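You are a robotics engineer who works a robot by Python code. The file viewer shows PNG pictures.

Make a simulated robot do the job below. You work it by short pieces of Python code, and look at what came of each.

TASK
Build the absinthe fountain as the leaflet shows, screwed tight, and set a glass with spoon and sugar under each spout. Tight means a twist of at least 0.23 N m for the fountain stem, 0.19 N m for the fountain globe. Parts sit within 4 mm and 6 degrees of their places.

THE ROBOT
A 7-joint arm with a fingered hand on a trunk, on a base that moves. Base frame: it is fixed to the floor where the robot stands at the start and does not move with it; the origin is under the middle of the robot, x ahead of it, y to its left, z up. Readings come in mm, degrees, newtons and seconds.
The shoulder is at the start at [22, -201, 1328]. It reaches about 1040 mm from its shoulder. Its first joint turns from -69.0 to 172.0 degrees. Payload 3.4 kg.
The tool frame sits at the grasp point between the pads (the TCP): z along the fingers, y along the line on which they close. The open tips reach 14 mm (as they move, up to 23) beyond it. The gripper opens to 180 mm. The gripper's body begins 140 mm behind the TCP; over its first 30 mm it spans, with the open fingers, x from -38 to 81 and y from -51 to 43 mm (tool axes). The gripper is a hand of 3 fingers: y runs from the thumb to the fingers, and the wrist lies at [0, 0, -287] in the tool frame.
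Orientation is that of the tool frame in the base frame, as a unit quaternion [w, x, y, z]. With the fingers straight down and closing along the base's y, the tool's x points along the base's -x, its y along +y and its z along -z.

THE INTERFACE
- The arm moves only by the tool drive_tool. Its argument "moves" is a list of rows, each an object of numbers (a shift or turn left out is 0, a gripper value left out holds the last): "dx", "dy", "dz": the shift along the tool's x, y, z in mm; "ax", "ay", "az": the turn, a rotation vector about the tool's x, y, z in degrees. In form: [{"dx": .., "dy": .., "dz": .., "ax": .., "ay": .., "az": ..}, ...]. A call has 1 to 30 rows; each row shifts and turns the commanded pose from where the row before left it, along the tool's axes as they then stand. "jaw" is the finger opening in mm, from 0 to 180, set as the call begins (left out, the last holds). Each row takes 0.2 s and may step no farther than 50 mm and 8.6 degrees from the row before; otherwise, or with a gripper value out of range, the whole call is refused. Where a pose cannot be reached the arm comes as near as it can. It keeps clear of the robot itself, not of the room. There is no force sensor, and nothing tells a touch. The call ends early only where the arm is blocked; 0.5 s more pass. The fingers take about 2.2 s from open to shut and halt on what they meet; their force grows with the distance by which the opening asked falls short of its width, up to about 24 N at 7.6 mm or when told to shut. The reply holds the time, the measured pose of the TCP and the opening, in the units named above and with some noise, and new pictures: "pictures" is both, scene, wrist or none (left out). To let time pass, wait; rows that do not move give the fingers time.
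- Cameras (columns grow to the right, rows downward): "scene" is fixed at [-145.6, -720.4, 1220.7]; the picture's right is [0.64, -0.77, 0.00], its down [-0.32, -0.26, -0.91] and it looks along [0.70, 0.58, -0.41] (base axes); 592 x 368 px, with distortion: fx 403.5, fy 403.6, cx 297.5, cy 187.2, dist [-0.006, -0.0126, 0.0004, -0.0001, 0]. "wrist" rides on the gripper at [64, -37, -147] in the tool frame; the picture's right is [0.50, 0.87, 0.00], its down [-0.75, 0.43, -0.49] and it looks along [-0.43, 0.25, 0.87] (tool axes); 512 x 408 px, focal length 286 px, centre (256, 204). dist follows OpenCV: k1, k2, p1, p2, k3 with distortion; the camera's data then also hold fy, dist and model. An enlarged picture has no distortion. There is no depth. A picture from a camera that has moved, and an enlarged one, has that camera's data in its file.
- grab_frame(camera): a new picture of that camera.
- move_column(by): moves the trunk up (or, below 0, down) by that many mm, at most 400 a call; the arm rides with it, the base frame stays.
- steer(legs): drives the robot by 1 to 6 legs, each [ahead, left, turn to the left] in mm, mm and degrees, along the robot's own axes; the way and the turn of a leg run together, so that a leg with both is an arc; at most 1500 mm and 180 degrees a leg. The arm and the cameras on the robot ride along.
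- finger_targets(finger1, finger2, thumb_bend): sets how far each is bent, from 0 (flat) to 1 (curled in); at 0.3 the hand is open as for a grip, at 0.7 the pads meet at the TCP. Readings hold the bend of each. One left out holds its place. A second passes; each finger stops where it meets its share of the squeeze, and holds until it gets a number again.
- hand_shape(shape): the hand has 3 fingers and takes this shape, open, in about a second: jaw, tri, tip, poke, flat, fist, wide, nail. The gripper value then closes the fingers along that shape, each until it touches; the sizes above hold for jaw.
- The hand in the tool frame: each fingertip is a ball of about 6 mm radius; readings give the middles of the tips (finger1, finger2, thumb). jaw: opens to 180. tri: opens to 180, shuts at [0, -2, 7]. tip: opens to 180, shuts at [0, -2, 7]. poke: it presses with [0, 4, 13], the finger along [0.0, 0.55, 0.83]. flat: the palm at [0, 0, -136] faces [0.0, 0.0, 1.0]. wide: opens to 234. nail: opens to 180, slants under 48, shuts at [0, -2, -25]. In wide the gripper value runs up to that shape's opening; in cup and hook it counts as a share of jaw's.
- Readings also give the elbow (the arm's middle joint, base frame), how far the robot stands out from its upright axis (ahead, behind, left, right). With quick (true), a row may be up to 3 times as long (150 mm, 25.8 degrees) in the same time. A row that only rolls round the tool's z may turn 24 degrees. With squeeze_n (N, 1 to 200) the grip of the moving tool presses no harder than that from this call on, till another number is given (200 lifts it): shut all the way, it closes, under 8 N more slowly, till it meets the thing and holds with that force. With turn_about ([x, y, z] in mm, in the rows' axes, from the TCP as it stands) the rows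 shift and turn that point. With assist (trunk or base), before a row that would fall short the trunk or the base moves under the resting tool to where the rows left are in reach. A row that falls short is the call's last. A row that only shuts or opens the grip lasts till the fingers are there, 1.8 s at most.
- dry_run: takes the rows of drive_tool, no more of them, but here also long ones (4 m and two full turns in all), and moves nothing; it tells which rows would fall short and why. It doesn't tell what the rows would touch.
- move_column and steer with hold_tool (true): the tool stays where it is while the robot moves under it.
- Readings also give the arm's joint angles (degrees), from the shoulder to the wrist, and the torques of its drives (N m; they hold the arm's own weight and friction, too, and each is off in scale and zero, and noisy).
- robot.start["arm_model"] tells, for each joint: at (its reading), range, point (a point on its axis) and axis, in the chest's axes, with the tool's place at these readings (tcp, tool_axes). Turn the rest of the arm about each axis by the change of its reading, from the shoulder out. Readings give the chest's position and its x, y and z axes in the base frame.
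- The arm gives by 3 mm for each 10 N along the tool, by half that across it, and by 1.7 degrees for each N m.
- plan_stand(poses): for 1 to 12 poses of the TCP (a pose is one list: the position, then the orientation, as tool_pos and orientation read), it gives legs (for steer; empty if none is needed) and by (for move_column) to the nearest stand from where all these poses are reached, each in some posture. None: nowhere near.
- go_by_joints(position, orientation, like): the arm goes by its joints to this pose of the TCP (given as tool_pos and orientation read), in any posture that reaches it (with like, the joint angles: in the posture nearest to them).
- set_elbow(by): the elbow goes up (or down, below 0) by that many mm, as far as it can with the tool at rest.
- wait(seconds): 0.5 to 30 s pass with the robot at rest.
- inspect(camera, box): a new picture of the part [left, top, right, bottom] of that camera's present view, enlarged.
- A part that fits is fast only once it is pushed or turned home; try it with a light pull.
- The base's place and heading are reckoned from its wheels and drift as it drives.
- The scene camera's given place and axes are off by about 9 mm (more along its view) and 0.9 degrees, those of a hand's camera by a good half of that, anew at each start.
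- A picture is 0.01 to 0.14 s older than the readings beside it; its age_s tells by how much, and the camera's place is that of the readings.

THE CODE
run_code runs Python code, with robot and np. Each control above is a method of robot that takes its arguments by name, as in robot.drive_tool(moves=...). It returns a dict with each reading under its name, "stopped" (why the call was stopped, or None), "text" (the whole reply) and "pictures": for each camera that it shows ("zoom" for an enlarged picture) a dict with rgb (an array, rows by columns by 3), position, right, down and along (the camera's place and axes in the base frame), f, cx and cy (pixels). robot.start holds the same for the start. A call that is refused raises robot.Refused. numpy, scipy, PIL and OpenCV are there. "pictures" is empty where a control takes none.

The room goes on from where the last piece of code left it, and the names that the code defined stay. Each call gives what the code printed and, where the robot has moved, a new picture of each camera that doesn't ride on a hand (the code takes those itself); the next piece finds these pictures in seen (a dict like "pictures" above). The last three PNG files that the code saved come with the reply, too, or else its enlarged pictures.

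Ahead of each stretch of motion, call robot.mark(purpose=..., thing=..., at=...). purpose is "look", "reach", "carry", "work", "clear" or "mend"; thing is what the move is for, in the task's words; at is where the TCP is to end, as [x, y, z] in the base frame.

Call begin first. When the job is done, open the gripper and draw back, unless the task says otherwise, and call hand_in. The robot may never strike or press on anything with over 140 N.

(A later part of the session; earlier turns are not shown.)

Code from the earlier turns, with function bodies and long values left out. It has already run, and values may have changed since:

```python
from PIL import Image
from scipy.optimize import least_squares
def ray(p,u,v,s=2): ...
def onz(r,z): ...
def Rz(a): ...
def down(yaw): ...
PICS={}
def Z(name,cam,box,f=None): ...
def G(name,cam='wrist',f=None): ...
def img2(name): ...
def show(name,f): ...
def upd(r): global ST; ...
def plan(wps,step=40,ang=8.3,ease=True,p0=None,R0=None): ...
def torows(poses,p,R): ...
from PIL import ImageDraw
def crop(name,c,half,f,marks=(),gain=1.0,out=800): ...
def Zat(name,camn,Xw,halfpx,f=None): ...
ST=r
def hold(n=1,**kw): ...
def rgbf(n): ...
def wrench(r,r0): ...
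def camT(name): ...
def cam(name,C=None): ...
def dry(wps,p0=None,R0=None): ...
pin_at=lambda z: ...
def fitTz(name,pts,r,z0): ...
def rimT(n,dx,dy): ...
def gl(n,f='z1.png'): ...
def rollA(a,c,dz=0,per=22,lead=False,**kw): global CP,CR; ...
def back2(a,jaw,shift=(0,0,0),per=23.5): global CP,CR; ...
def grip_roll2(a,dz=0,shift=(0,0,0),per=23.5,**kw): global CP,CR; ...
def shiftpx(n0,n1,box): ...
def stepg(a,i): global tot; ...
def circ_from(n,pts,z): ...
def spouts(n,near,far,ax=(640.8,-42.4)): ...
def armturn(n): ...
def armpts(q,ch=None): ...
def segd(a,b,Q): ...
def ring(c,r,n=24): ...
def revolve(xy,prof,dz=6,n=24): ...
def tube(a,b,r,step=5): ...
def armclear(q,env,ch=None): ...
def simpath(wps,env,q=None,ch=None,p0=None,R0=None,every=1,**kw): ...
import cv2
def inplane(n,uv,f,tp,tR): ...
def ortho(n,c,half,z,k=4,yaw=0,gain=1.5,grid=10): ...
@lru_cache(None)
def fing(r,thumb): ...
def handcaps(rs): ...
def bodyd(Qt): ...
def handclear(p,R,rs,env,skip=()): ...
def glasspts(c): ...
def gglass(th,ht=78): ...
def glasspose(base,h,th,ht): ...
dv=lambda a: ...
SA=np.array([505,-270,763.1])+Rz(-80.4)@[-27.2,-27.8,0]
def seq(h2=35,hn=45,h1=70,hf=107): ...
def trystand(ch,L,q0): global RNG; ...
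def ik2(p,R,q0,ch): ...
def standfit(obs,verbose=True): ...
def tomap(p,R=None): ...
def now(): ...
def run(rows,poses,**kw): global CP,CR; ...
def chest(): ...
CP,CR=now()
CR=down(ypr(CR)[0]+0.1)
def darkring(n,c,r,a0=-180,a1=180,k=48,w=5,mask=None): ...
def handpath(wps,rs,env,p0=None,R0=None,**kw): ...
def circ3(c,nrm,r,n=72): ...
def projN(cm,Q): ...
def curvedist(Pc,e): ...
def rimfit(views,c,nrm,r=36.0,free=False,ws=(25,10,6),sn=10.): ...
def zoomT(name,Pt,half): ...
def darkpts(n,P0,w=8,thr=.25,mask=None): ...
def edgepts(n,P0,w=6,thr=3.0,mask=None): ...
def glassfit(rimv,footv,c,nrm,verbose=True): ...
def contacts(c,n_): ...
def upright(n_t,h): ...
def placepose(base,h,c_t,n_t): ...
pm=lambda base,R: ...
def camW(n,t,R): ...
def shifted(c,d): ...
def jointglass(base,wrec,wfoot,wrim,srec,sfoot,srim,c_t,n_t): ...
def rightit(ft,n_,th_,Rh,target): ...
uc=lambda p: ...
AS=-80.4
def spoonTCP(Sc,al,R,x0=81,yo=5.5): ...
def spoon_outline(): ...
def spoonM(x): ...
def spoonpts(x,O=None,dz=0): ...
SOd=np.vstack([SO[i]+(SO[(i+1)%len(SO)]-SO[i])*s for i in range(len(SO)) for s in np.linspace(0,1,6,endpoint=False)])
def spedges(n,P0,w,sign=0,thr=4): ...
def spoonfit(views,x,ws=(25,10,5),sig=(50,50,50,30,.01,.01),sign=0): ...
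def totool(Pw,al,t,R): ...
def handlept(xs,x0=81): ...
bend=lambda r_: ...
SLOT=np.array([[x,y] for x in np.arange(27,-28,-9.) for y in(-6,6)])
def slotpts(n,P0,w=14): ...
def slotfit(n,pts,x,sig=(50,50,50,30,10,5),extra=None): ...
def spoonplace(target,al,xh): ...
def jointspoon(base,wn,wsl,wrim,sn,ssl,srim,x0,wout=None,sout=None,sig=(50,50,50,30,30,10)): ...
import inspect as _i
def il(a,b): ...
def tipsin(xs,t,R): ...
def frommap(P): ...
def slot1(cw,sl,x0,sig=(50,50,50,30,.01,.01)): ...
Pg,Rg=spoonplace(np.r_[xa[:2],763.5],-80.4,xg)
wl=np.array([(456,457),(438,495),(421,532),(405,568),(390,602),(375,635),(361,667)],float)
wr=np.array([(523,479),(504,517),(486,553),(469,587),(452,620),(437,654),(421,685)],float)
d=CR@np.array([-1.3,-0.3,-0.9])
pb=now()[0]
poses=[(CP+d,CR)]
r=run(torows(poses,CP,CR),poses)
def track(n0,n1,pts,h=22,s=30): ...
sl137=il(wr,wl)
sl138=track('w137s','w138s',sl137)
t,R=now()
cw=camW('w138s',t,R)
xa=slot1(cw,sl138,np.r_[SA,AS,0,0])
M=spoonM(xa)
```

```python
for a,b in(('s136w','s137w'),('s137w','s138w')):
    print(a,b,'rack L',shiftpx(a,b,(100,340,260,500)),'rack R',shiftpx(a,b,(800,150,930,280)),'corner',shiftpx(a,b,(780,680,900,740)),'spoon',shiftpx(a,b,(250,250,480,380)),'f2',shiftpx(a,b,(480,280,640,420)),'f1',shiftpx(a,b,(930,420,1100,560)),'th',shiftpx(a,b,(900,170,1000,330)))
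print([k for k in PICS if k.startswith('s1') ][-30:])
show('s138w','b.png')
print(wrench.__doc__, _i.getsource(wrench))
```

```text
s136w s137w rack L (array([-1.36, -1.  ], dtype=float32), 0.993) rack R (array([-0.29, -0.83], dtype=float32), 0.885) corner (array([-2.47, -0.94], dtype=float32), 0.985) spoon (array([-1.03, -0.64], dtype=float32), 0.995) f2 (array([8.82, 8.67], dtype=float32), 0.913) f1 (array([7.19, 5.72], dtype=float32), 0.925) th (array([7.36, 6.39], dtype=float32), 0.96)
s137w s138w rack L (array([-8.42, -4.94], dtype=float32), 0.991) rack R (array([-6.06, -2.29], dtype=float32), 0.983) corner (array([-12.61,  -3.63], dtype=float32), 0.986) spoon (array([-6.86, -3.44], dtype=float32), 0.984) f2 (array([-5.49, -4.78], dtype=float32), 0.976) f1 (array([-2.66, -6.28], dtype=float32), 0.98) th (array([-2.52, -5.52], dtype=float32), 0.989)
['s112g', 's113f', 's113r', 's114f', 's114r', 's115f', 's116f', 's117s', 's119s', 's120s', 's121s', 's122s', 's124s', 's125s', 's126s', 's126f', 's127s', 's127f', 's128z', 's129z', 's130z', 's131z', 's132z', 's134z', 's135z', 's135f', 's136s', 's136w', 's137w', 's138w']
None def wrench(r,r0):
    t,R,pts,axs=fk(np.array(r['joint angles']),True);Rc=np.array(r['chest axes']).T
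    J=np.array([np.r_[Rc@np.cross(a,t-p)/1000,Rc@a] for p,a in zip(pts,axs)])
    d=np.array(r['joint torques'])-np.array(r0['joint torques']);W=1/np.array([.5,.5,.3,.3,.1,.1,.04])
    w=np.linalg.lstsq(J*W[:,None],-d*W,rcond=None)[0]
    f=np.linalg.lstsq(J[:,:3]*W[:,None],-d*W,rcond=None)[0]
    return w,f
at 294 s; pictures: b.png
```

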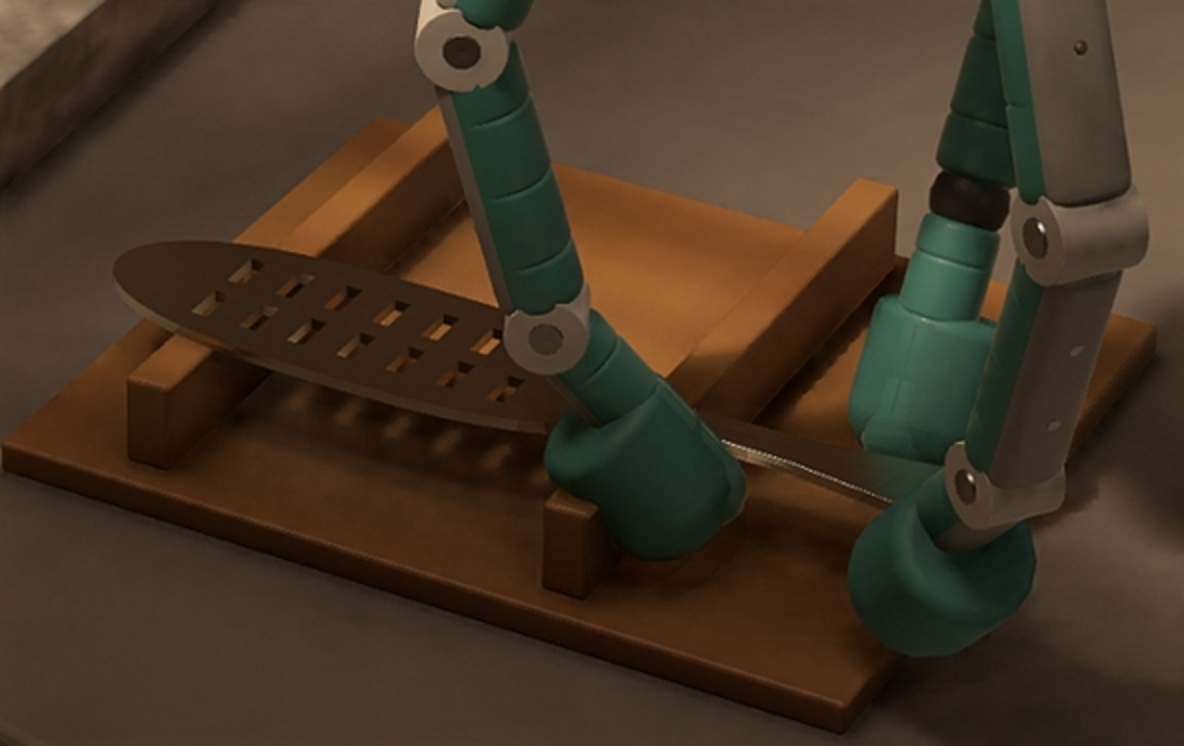

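```python
robot.mark(purpose='reach',thing='spoon',at=[float(v) for v in ST['tool_pos']])
r=upd(robot.finger_targets(thumb_bend=0.71)); print(r['fingertips'],r['bend'])
G('w139full'); Z('w139s','wrist',(112,130,347,335),'a.png'); Zat('s139w','scene',Pg+[0,45,-6],44,'b.png')
```

```text
t 295.3 stop None tcp [481.7, -326.7, 767.9] ypr [93.65  0.08 -0.08] gap 5.1
  q [31.8, 91.7, -60.4, 123.6, -107.6, 63.7, 53.2] tau [5.81, 10.27, 5.49, 2.67, 0.91, 0.01, 0.09]
[[17.4, 10.2, 7.0], [-18.0, 10.2, 8.2], [-0.5, 0.3, 5.4]] [0.64, 0.63, 0.72]
at 295 s; pictures: scene, a.png, b.png
```

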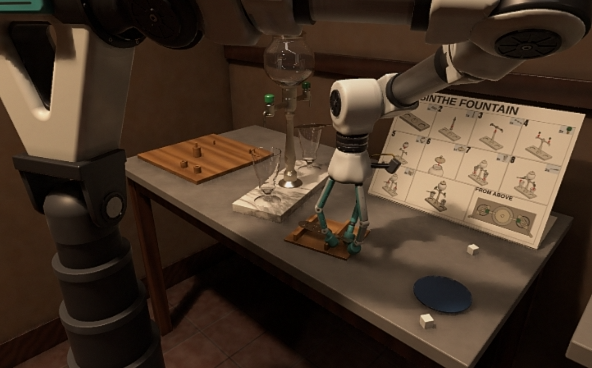

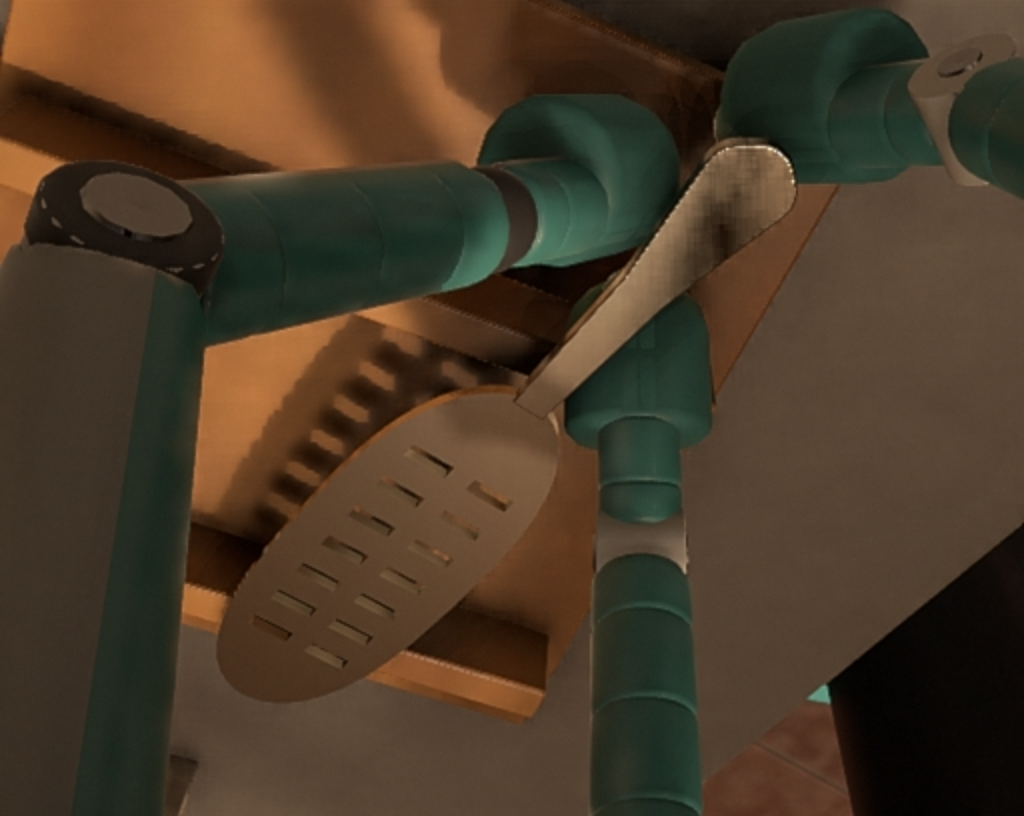

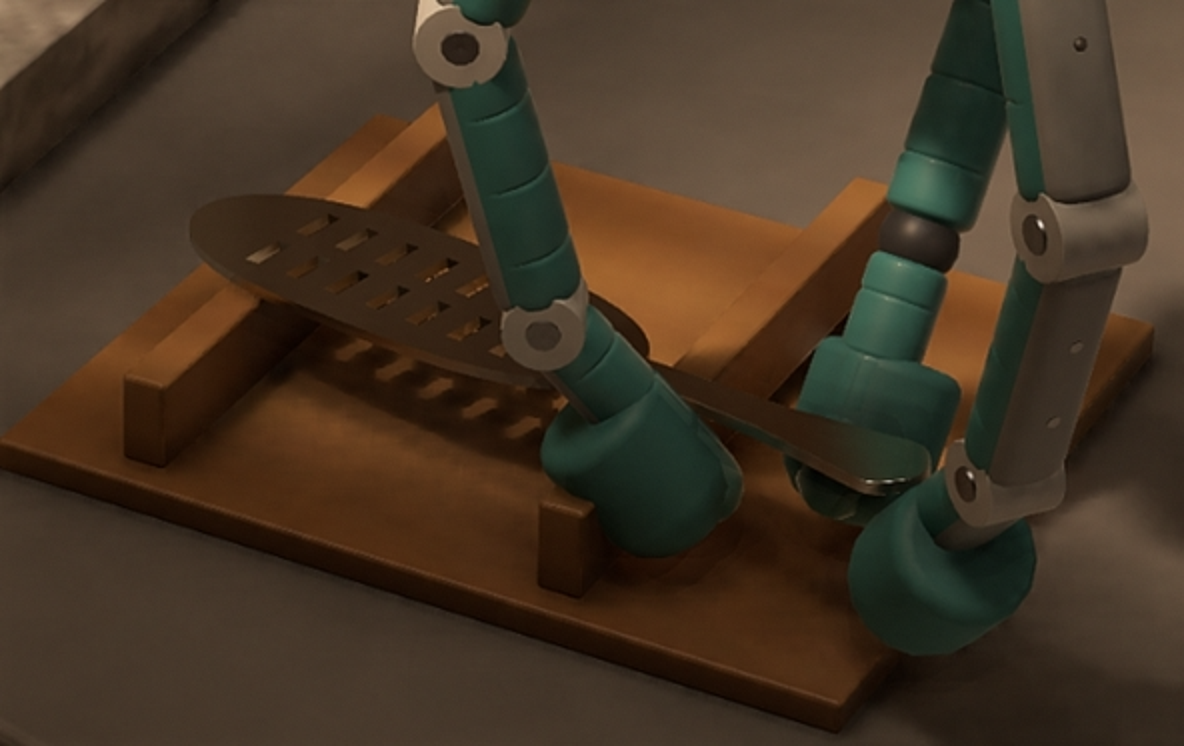

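```python
t,R=now();cw=camW('w139s',t,R)
wl=np.array([(429,461),(400,492),(371,521),(344,550),(319,577),(295,603),(272,629)],float)
wr=np.array([(490,495),(460,525),(429,553),(400,580),(375,606),(351,632),(327,656)],float)
sfar=np.array([(np.nan,np.nan),(np.nan,np.nan),(478,285),(436,269),(397,254),(357,239),(317,225)],float)
snear=np.array([(np.nan,np.nan),(466,328),(426,312),(386,297),(344,282),(303,267),(264,253)],float)
hout=np.array([(712,150),(740,143),(772,147),(792,168),(794,200),(775,222),(735,252),(695,282),(640,328),(590,375),(560,360),(610,300),(650,240),(685,195)],float)
def joint2(wn,wsl,sn_,ssl,x0,wout=None,sig=(50,50,50,30,30,30)):
    t,R=now();x0=np.array(x0,float);cs=cam(sn_)
    def f(y):
        cw=camW(wn,t+y[6:9],R);r=[]
        for cm,sl_ in((cw,wsl),(cs,ssl)):
            d=(projN(cm,spoonpts(y,SLOT))-sl_).ravel();r.append(d[np.isfinite(d)]/1.5)
        if wout is not None: r.append(curvedist(projN(cw,spoonpts(y,SOd)),wout)/2)
        return np.r_[np.concatenate(r),(y[:6]-x0)/np.array(sig),y[6:9]/2]
    s=least_squares(f,np.r_[x0,np.zeros(3)],loss='soft_l1',max_nfev=80);y=s.x
    print('  spoon',y[:6].round(2),'hand',y[6:9].round(1),'med',np.median(np.abs(s.fun)).round(2));return y[:6],t+y[6:9],R
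xa,t,R=joint2('w139s',il(wr,wl),'s139w',il(snear,sfar),np.r_[SA+[15,0,3],-100,-5,0],hout)
tipsin(xa,t,R)
cw=camW('w139s',t,R);cs=cam('s139w')
crop('w139s',(520,400),370,'a.png',marks=[projN(cw,spoonpts(xa)),projN(cw,spoonpts(xa,SLOT))],out=900,gain=1.3)
crop('s139w',(592,373),520,'b.png',marks=[projN(cs,spoonpts(xa)),projN(cs,spoonpts(xa,SLOT))],out=1100,gain=1.3)
print(shiftpx('s136w','s139w',(100,340,260,500)))
```

```text
spoon [ 485.59 -244.12  765.27  -95.41   -4.84    1.39] hand [ 0.7 -1.5  0.5] med 0.34
  tip 0 [17.4, 10.2, 7.0] in spoon [102.1  -0.2 -12.5]
  tip 1 [-18.0, 10.2, 8.2] in spoon [ 67.1  -5.6 -10.6]
  tip 2 [-0.5, 0.3, 5.4] in spoon [83.1  6.9 -9.4]
(array([-13.22,  -8.38], dtype=float32), 0.942)
at 295 s; pictures: a.png, b.png
```

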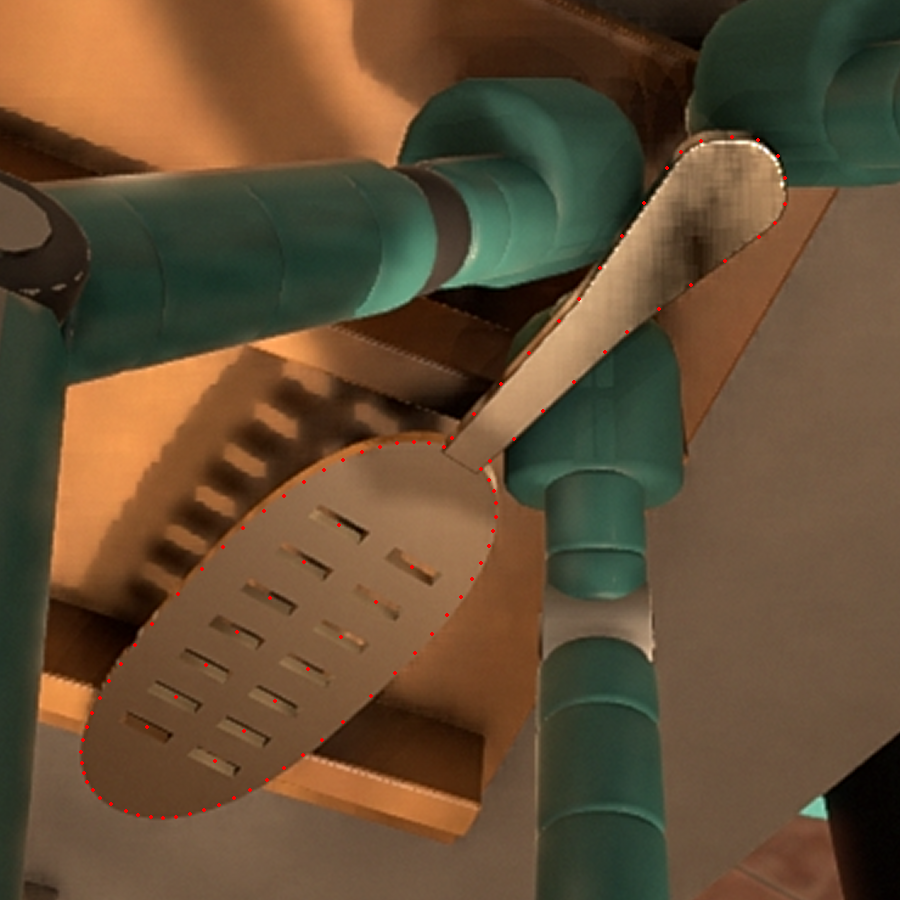

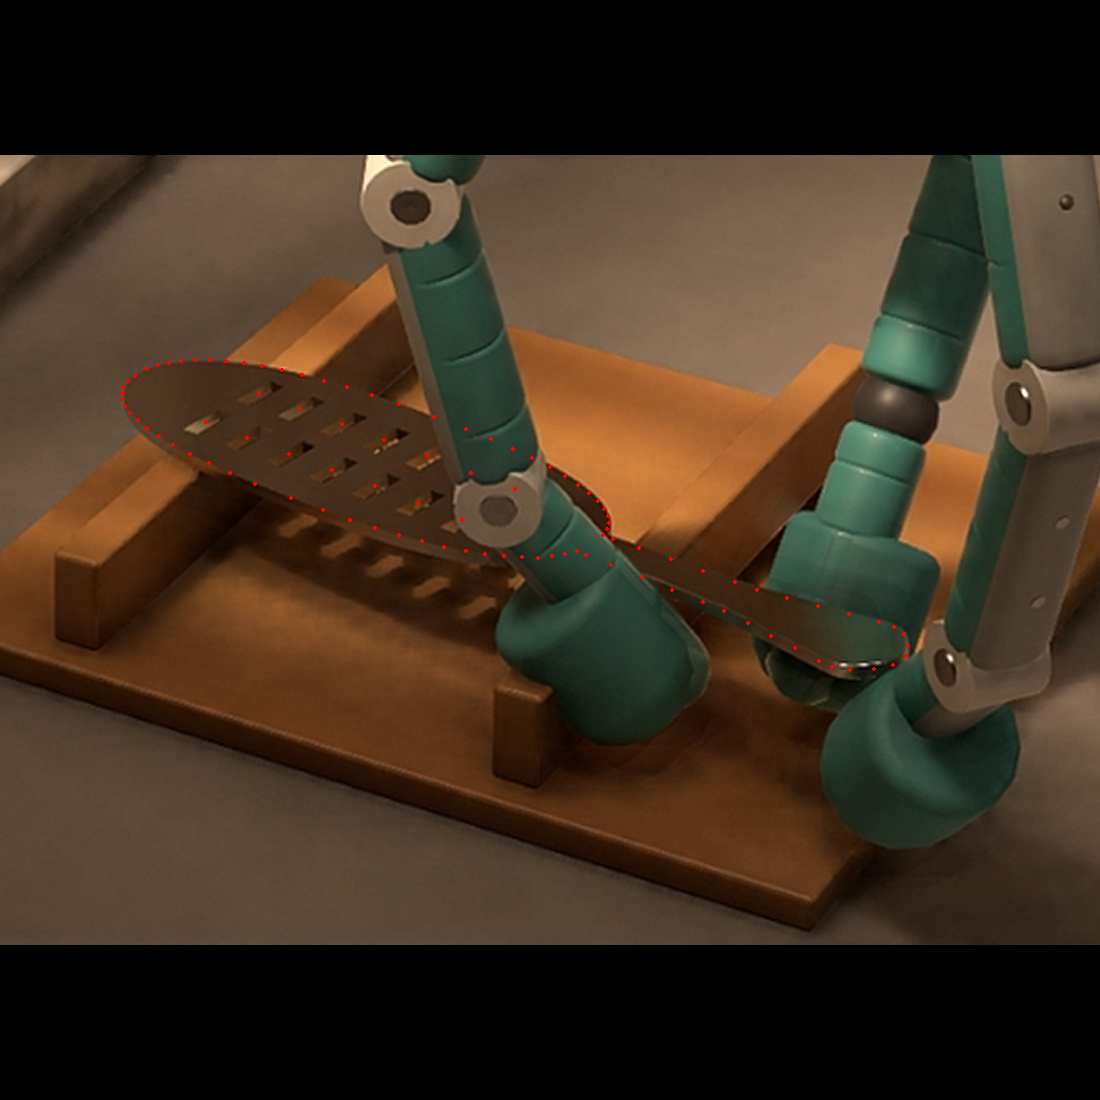

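```python
ks=[k for k in PICS if k[1:4].isdigit() and 108<=int(k[1:4])<=127 and not k.endswith('full')]; print(ks)
def sheet(names,f,cols=3,w=600):
    ims=[img2(n) for n in names];h=int(w*max(i.size[1]/i.size[0] for i in ims))
    o=Image.new('RGB',(w*cols,h*((len(ims)+cols-1)//cols)))
    for i,(n,im) in enumerate(zip(names,ims)):
        im=im.resize((w,int(w*im.size[1]/im.size[0])));ImageDraw.Draw(im).text((5,5),n,fill=(255,255,0));o.paste(im,((i%cols)*w,(i//cols)*h))
    o.save(f)
ws=[k for k in ks if k.startswith('w') and k.endswith('s') and int(k[1:4])>=115]; print(ws)
sheet(ws[:6],'a.png',3,620); sheet(ws[6:12],'b.png',3,620)
sheet([k for k in ks if k.startswith('s') and int(k[1:4])>=117][:9],'c.png',3,620)
```

```text
['w108g', 's108f', 's109f', 's109r', 'w110r', 'w111r', 's111g', 'w112r', 's112g', 'w113r', 'w113g', 's113f', 's113r', 'w114r', 'w114g', 's114f', 's114r', 'w115g', 's115f', 's116f', 's117s', 'w117s', 'w118s', 'w119s', 's119s', 'w120s', 's120s', 'w121s', 's121s', 'w122s', 's122s', 'w123s', 'w124s', 's124s', 'w125s', 's125s', 'w126s', 's126s', 's126f', 'w127s', 's127s', 's127f']
['w117s', 'w118s', 'w119s', 'w120s', 'w121s', 'w122s', 'w123s', 'w124s', 'w125s', 'w126s', 'w127s']
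at 295 s; pictures: a.png, b.png, c.png
```

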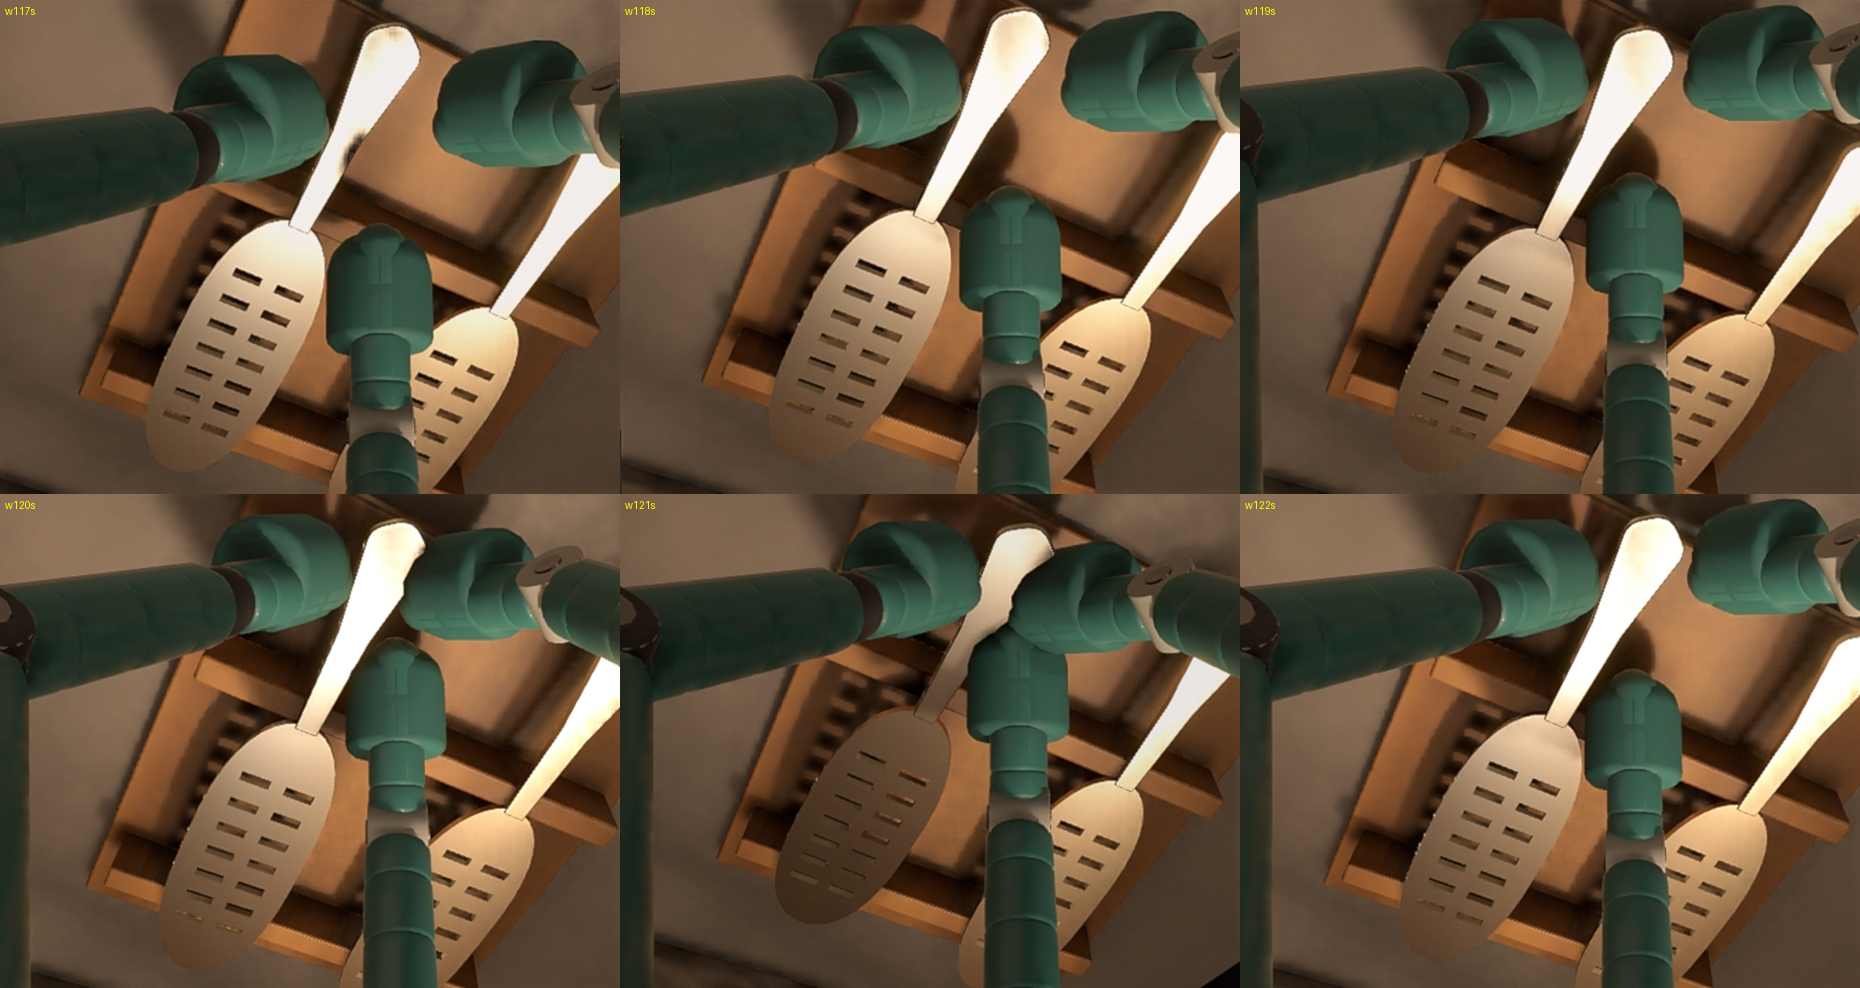

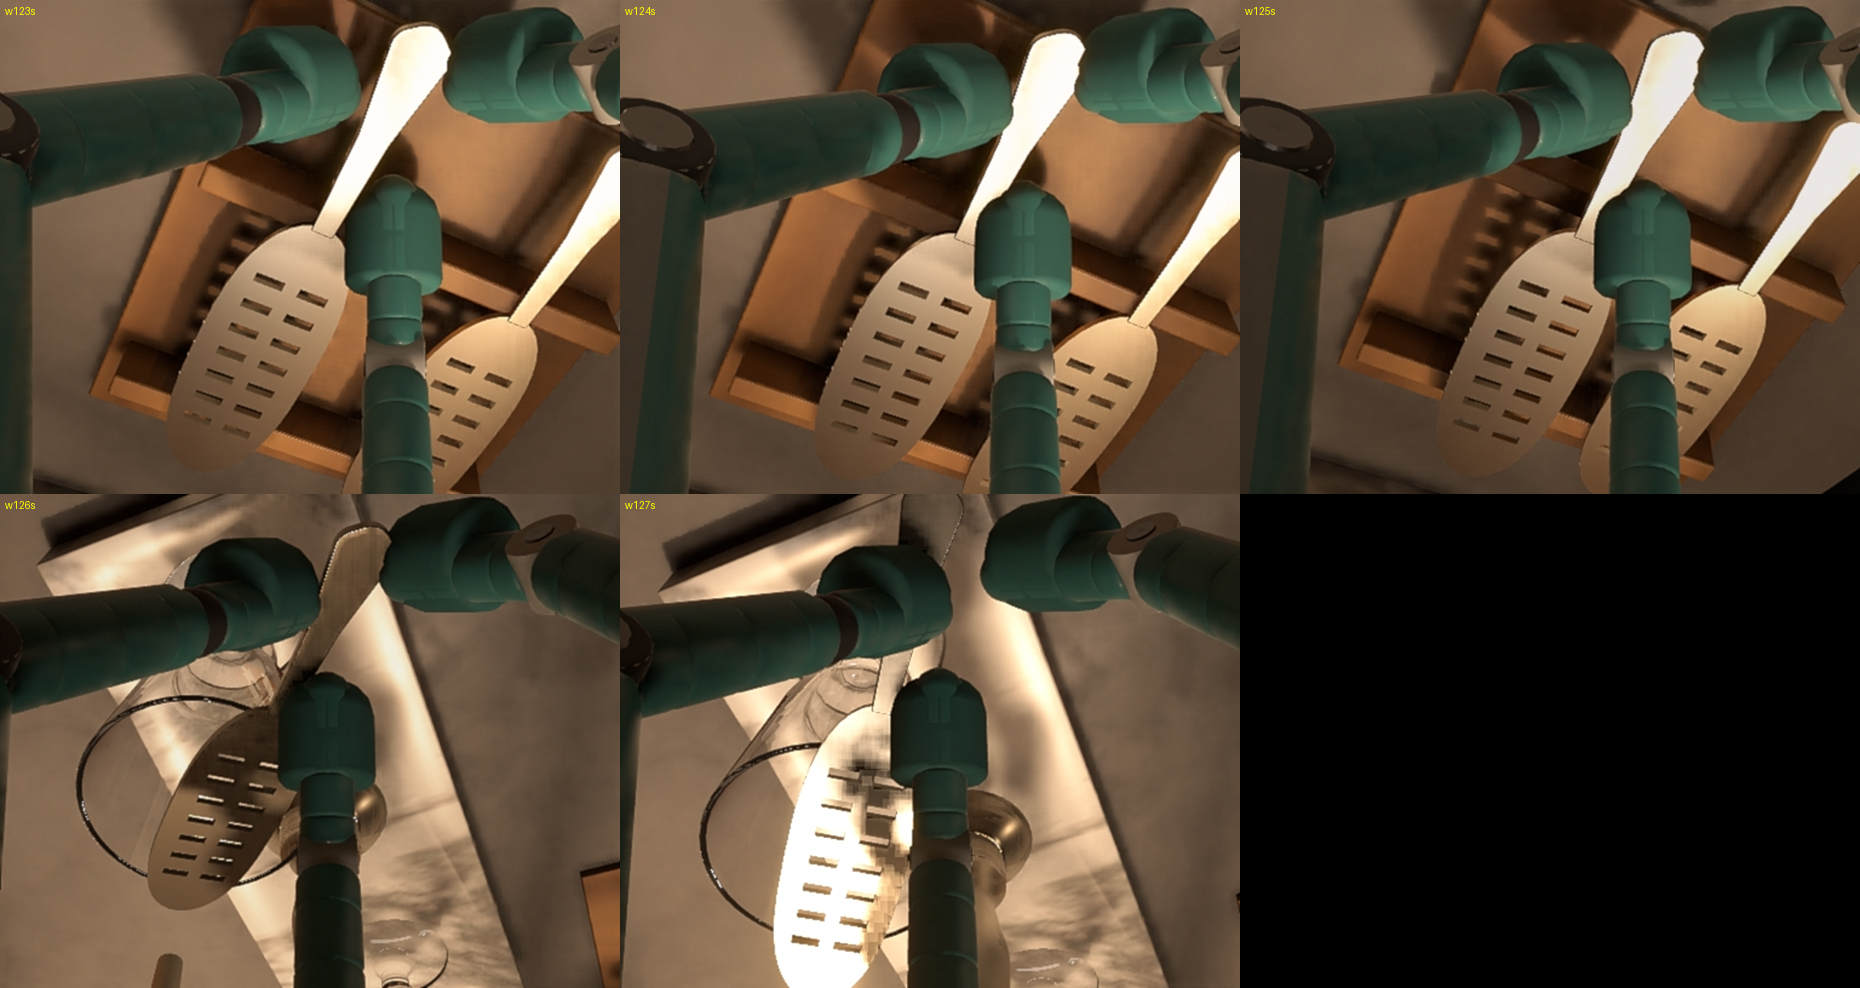

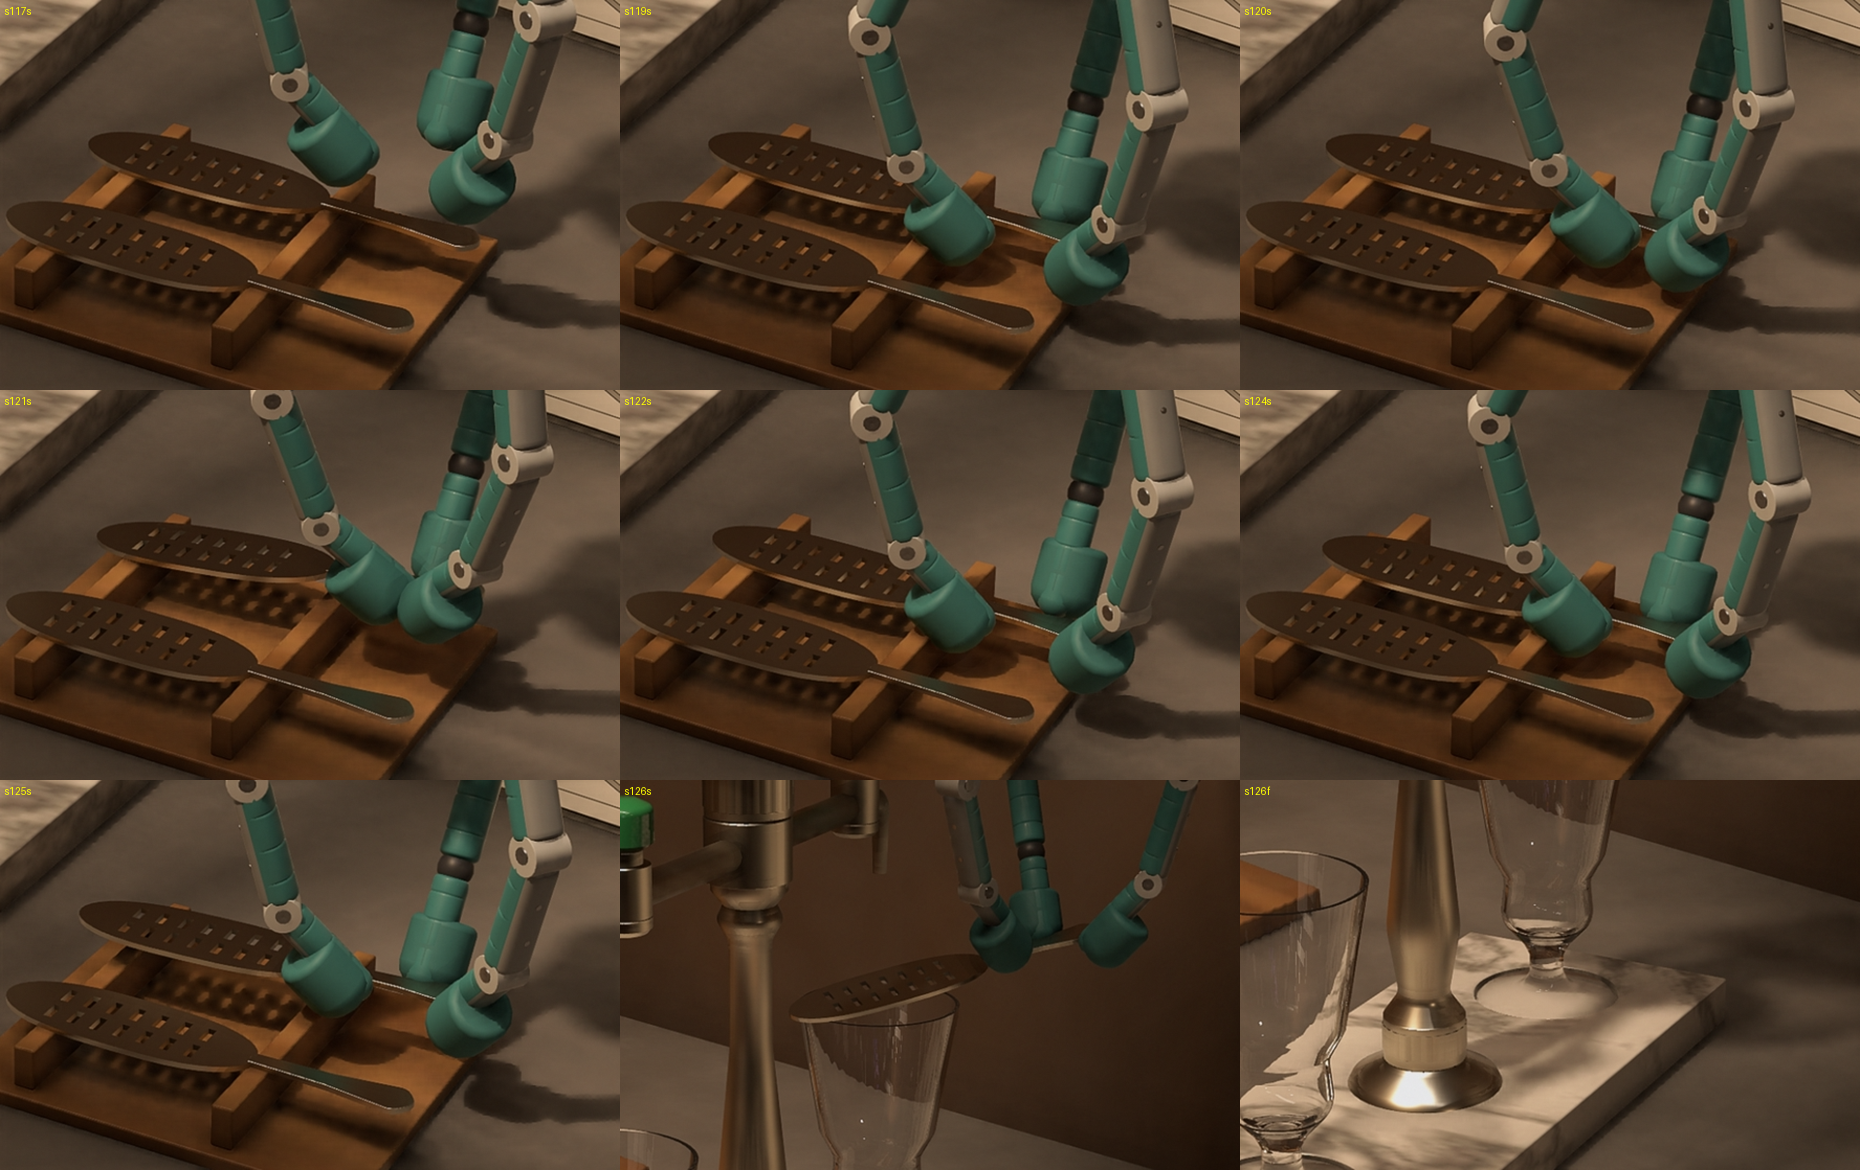

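```python
XA139=xa.copy()
d=CR@np.array([13,-20,-0.5]); pb=now()[0]
robot.mark(purpose='mend',thing='spoon',at=frommap(now()[0]+d))
rows,poses=plan([(CP+d,CR)],step=6)
r=run(rows,poses); print((now()[0]-pb)@CR,r['fingertips'])
G('w140full'); Z('w140s','wrist',(112,130,347,335),'a.png'); Zat('s140w','scene',Pg+[0,45,-6],44,'b.png')
```

```text
t 296.8 stop None tcp [502.6, -335.2, 770.5] ypr [93.65  0.08  0.08] gap 7.0
  q [32.3, 91.5, -59.6, 120.0, -105.2, 63.9, 49.3] tau [6.48, 10.25, 6.08, 2.01, 0.76, 0.17, 0.03]
  err [-0.9   0.23  1.  ] [-0.08  0.08 -0.36] rows 5 elbow [337.2, -602.7, 1223.8]
[  9.94 -20.26  -2.6 ] [[17.4, 10.2, 7.0], [-18.9, 10.2, 8.3], [-0.4, -4.4, 5.4]]
at 297 s; pictures: scene, a.png, b.png
```

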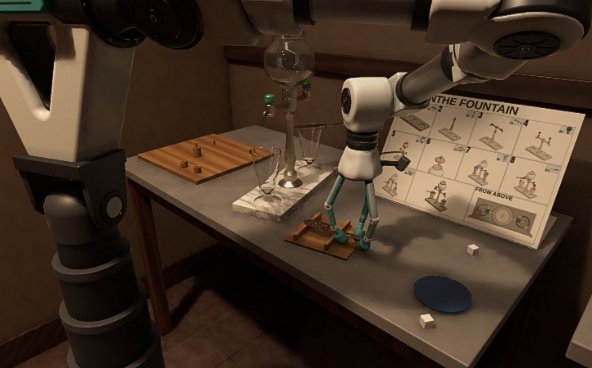

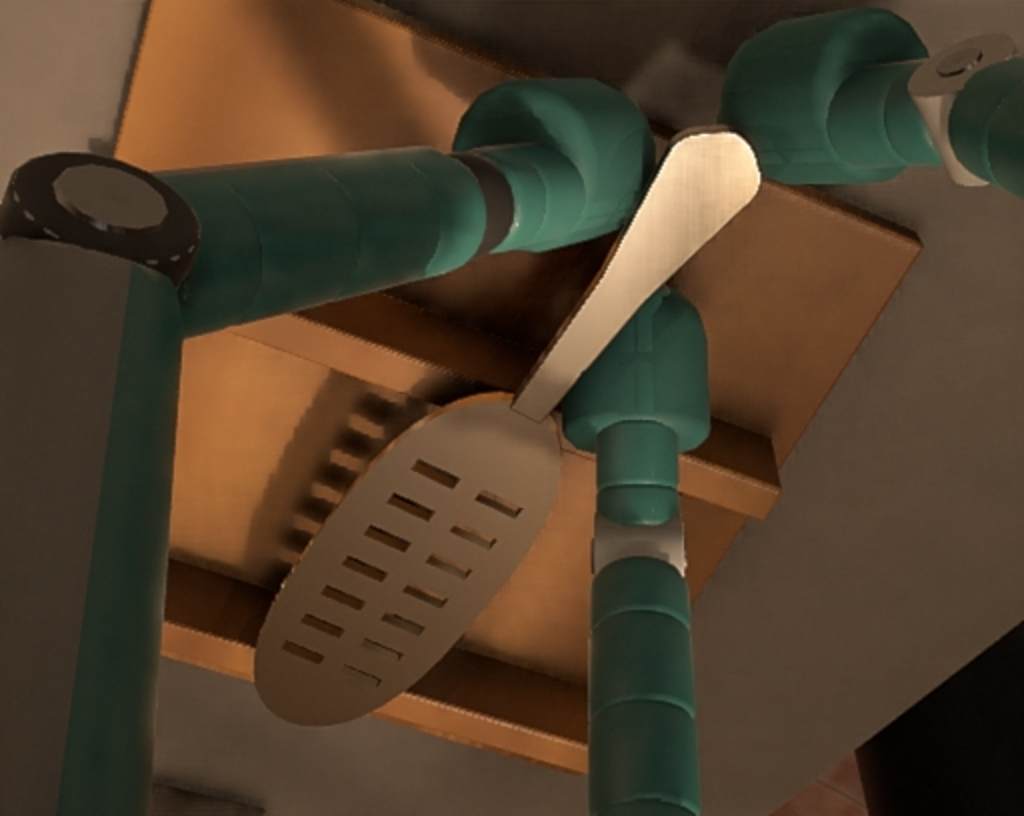

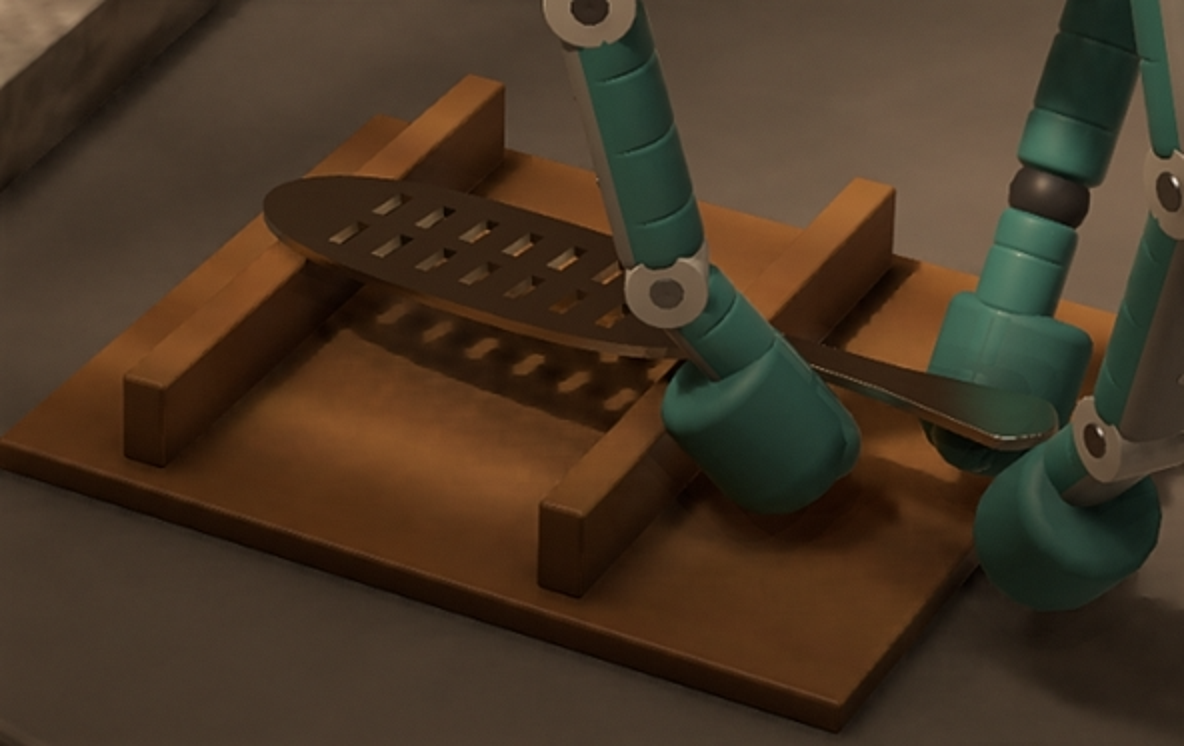

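```python
t,R=now()
wl=np.array([(436,474),(411,507),(388,538),(365,568),(343,597),(322,626),(303,653)],float)
wr=np.array([(499,504),(473,536),(449,566),(425,596),(403,624),(382,651),(362,676)],float)
sfar=np.array([(np.nan,np.nan),(611,271),(566,258),(521,244),(477,231),(434,217),(390,204)],float)
snear=np.array([(613,315),(567,301),(523,288),(478,273),(434,259),(392,245),(347,232)],float)
xa,t,R=joint2('w140s',il(wr,wl),'s140w',il(snear,sfar),np.r_[XA139[:3]+[10,-10,0],-88,-5,0])
tipsin(xa,t,R); print(totool(xa[:3],xa[3],t,R))
cs=cam('s140w')
def rz(u,v,z): return onz(ray(cs,u,v),z)
rails=dict(rear_out=[rz(582,512,760.7),rz(891,186,760.7)],rear_in=[rz(540,499,760.7),rz(855,178,760.7)],front_in=[rz(163,386,760.7),rz(502,83,760.7)],front_out=[rz(125,376,760.7),rz(469,75,760.7)])
for k,v in rails.items():
    P=(np.array(v)-xa[:3])@Rz(xa[3]); a=(P[1,0]-P[0,0])/(P[1,1]-P[0,1]); print(k,np.round(v,1).tolist(),'x at y=0',round(P[0,0]-a*P[0,1],1),'slope',round(a,3))
```

```text
spoon [ 500.49 -251.2   765.85  -89.57   -4.01    0.26] hand [-0.2 -1.6 -1.4] med 0.19
  tip 0 [17.4, 10.2, 7.0] in spoon [103.4  -5.4 -10.9]
  tip 1 [-18.9, 10.2, 8.3] in spoon [67.1 -7.3 -9.7]
  tip 2 [-0.4, -4.4, 5.4] in spoon [85.   8.3 -8.1]
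[-86.08  -0.59   3.14   3.02   0.     0.  ]
rear_out [[453.0, -302.1, 760.7], [569.8, -283.0, 760.7]] x at y=0 43.1 slope -0.156
rear_in [[451.9, -294.9, 760.7], [568.3, -276.7, 760.7]] x at y=0 36.1 slope -0.149
front_in [[441.0, -228.5, 760.7], [558.1, -209.3, 760.7]] x at y=0 -32.4 slope -0.156
front_out [[439.5, -221.8, 760.7], [556.9, -202.9, 760.7]] x at y=0 -39.2 slope -0.153
at 297 s; pictures: none, as the robot has not moved
```

```python
XA140=xa.copy()
def slotauto(n,x0,sig=(50,50,50,30,10,10),it=3,draw=None,half=3.6):
    """refine slot centres by the centroid of what differs from the blade round each predicted slot (tool frame)"""
    cm=camT(n);im=np.asarray(img2(n)).astype(float);x=np.array(x0,float)
    return cm,im
for n in ('w123s','w124s','w126s'):
    im=img2(n); print(n,im.size)
o=Image.new('RGB',(1800,900))
for i,n in enumerate(('w123s','w124s','w126s')):
    o.paste(img2(n).crop((220,0,820,816)),(i*600,0))
o.save('a.png')
```

```text
w123s (1024, 816)
w124s (1024, 816)
w126s (1024, 816)
at 297 s; pictures: a.png
```

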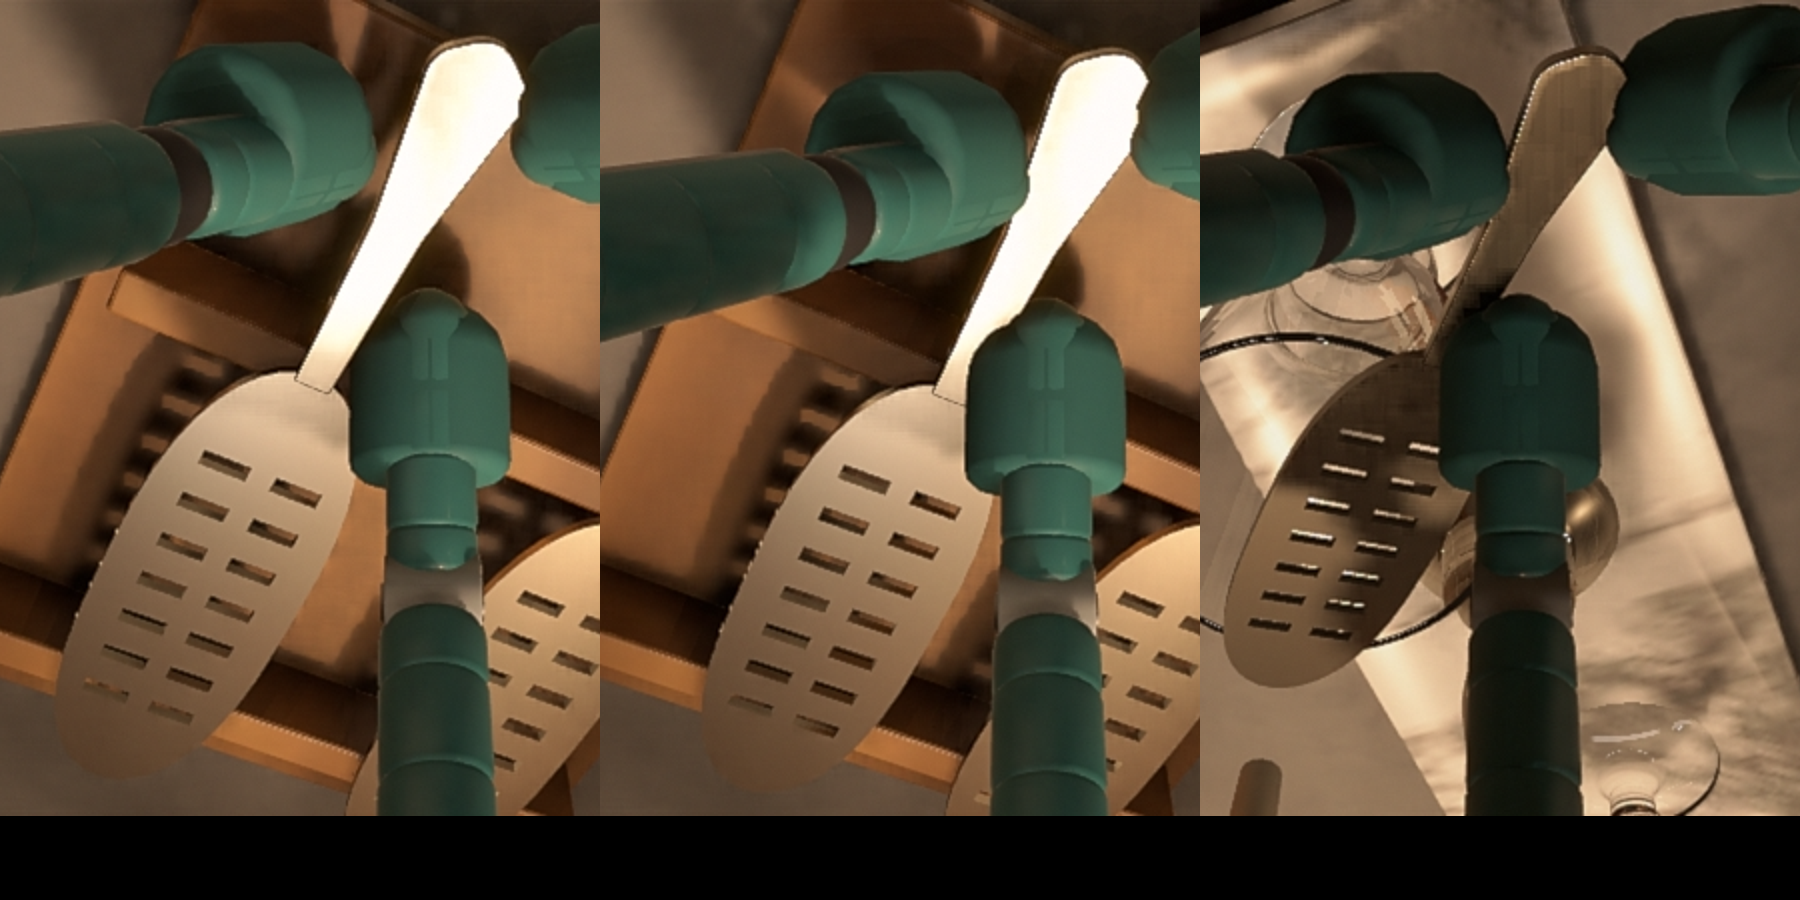

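```python
I3=np.eye(3)
def fitT(n,wl,wr,off,sig,out=None):
    wl=np.array(wl,float)+[220-off,0];wr=np.array(wr,float)+[220-off,0]
    R0=down(0);cw=camW(n,np.zeros(3),R0)
    x0=np.array([80,7,-7,-175,0,0.])
    def f(y):
        d=(projN(cw,spoonpts(y,SLOT))-il(wr,wl)).ravel();r=[d[np.isfinite(d)]/1.5]
        if out is not None: r.append(curvedist(projN(cw,spoonpts(y,SOd)),np.array(out,float)+[220-off,0])/2)
        return np.r_[np.concatenate(r),(y-x0)/np.array(sig)]
    s=least_squares(f,x0,loss='soft_l1');y=s.x;print(n,totool(y[:3],y[3],np.zeros(3),R0).round(2),y[4:].round(1),np.median(np.abs(s.fun)).round(2))
    M=spoonM(y)
    for v in ([16.9,9.75,7],[-16.9,9.75,7],[0,-10,7]): print('   ',((R0@np.array(v)-y[:3])@M).round(1))
fitT('w123s',[(225,465),(203,507),(182,546),(162,584),(143,620),(124,657),(106,690)],[(296,492),(273,533),(251,572),(230,610),(209,645),(190,680),(170,713)],0,(50,50,50,30,.01,.01))
fitT('w124s',[(866,479),(844,521),(824,559),(804,599),(786,636),(768,671),(750,705)],[(936,506),(914,546),(892,585),(872,621),(852,658),(834,692),(816,726)],600,(50,50,50,30,.01,.01))
fitT('w124s',[(866,479),(844,521),(824,559),(804,599),(786,636),(768,671),(750,705)],[(936,506),(914,546),(892,585),(872,621),(852,658),(834,692),(816,726)],600,(50,50,50,30,10,10),[(1060,75),(1080,58),(1115,54),(1140,66),(1120,160),(1080,215),(1050,260),(1020,305),(1000,240),(975,300),(950,355)])
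fitT('w126s',[(1362,438),(1344,473),(1327,507),(1312,539),(1297,570),(1283,597),(1269,626)],[(np.nan,np.nan),(1413,486),(1395,517),(1377,547),(1360,577),(1345,607),(1330,635)],1200,(50,50,50,30,20,20),[(1535,80),(1560,58),(1600,55),(1622,70),(1590,170),(1555,215),(1520,265),(1495,225),(1470,280),(1450,325)])
```

```text
w123s [-80.33   1.57   7.86  -2.99   0.     0.  ] [-0. -0.] 0.12
    [ 96.7 -13.2   0.9]
    [ 62.9 -11.5   0.9]
    [80.8  7.4  0.9]
w124s [-79.41   8.93   7.69  -4.6    0.     0.  ] [-0. -0.] 0.18
    [95.9 -8.5  0.7]
    [62.2 -5.8  0.7]
    [80.7 12.5  0.7]
w124s [-81.08   9.49   9.61  -4.77   0.     0.  ] [ 0.8 -0.6] 0.39
    [97.6 -8.4  3.8]
    [63.9 -5.6  3.4]
    [82.4 12.6  3.8]
w126s [-78.9   11.96  26.03  -6.28   0.     0.  ] [-9.2 11. ] 0.69
    [97.3 -7.5  5.1]
    [64.1 -2.8  9.6]
    [82.8 14.1  3.3]
at 297 s; pictures: none, as the robot has not moved
```

```python
robot.mark(purpose='mend',thing='spoon',at=[float(v) for v in ST['tool_pos']])
r=hold(1,jaw=33,squeeze_n=14)
G('w141full'); Z('w141s','wrist',(112,130,347,335),'a.png'); Zat('s141w','scene',Pg+[0,45,-6],44,'b.png')
```

```text
t 297.5 stop None tcp [502.6, -335.3, 770.5] ypr [93.65 -0.08 -0.08] gap 32.7
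  q [32.3, 91.5, -59.6, 120.0, -105.3, 63.9, 49.3] tau [5.96, 10.65, 5.96, 2.23, 0.69, 0.13, 0.09]
  tips [[19.5, 11.1, 6.3], [-19.9, 12.6, 7.3], [0.3, -22.6, 7.5]]
at 298 s; pictures: scene, a.png, b.png
```

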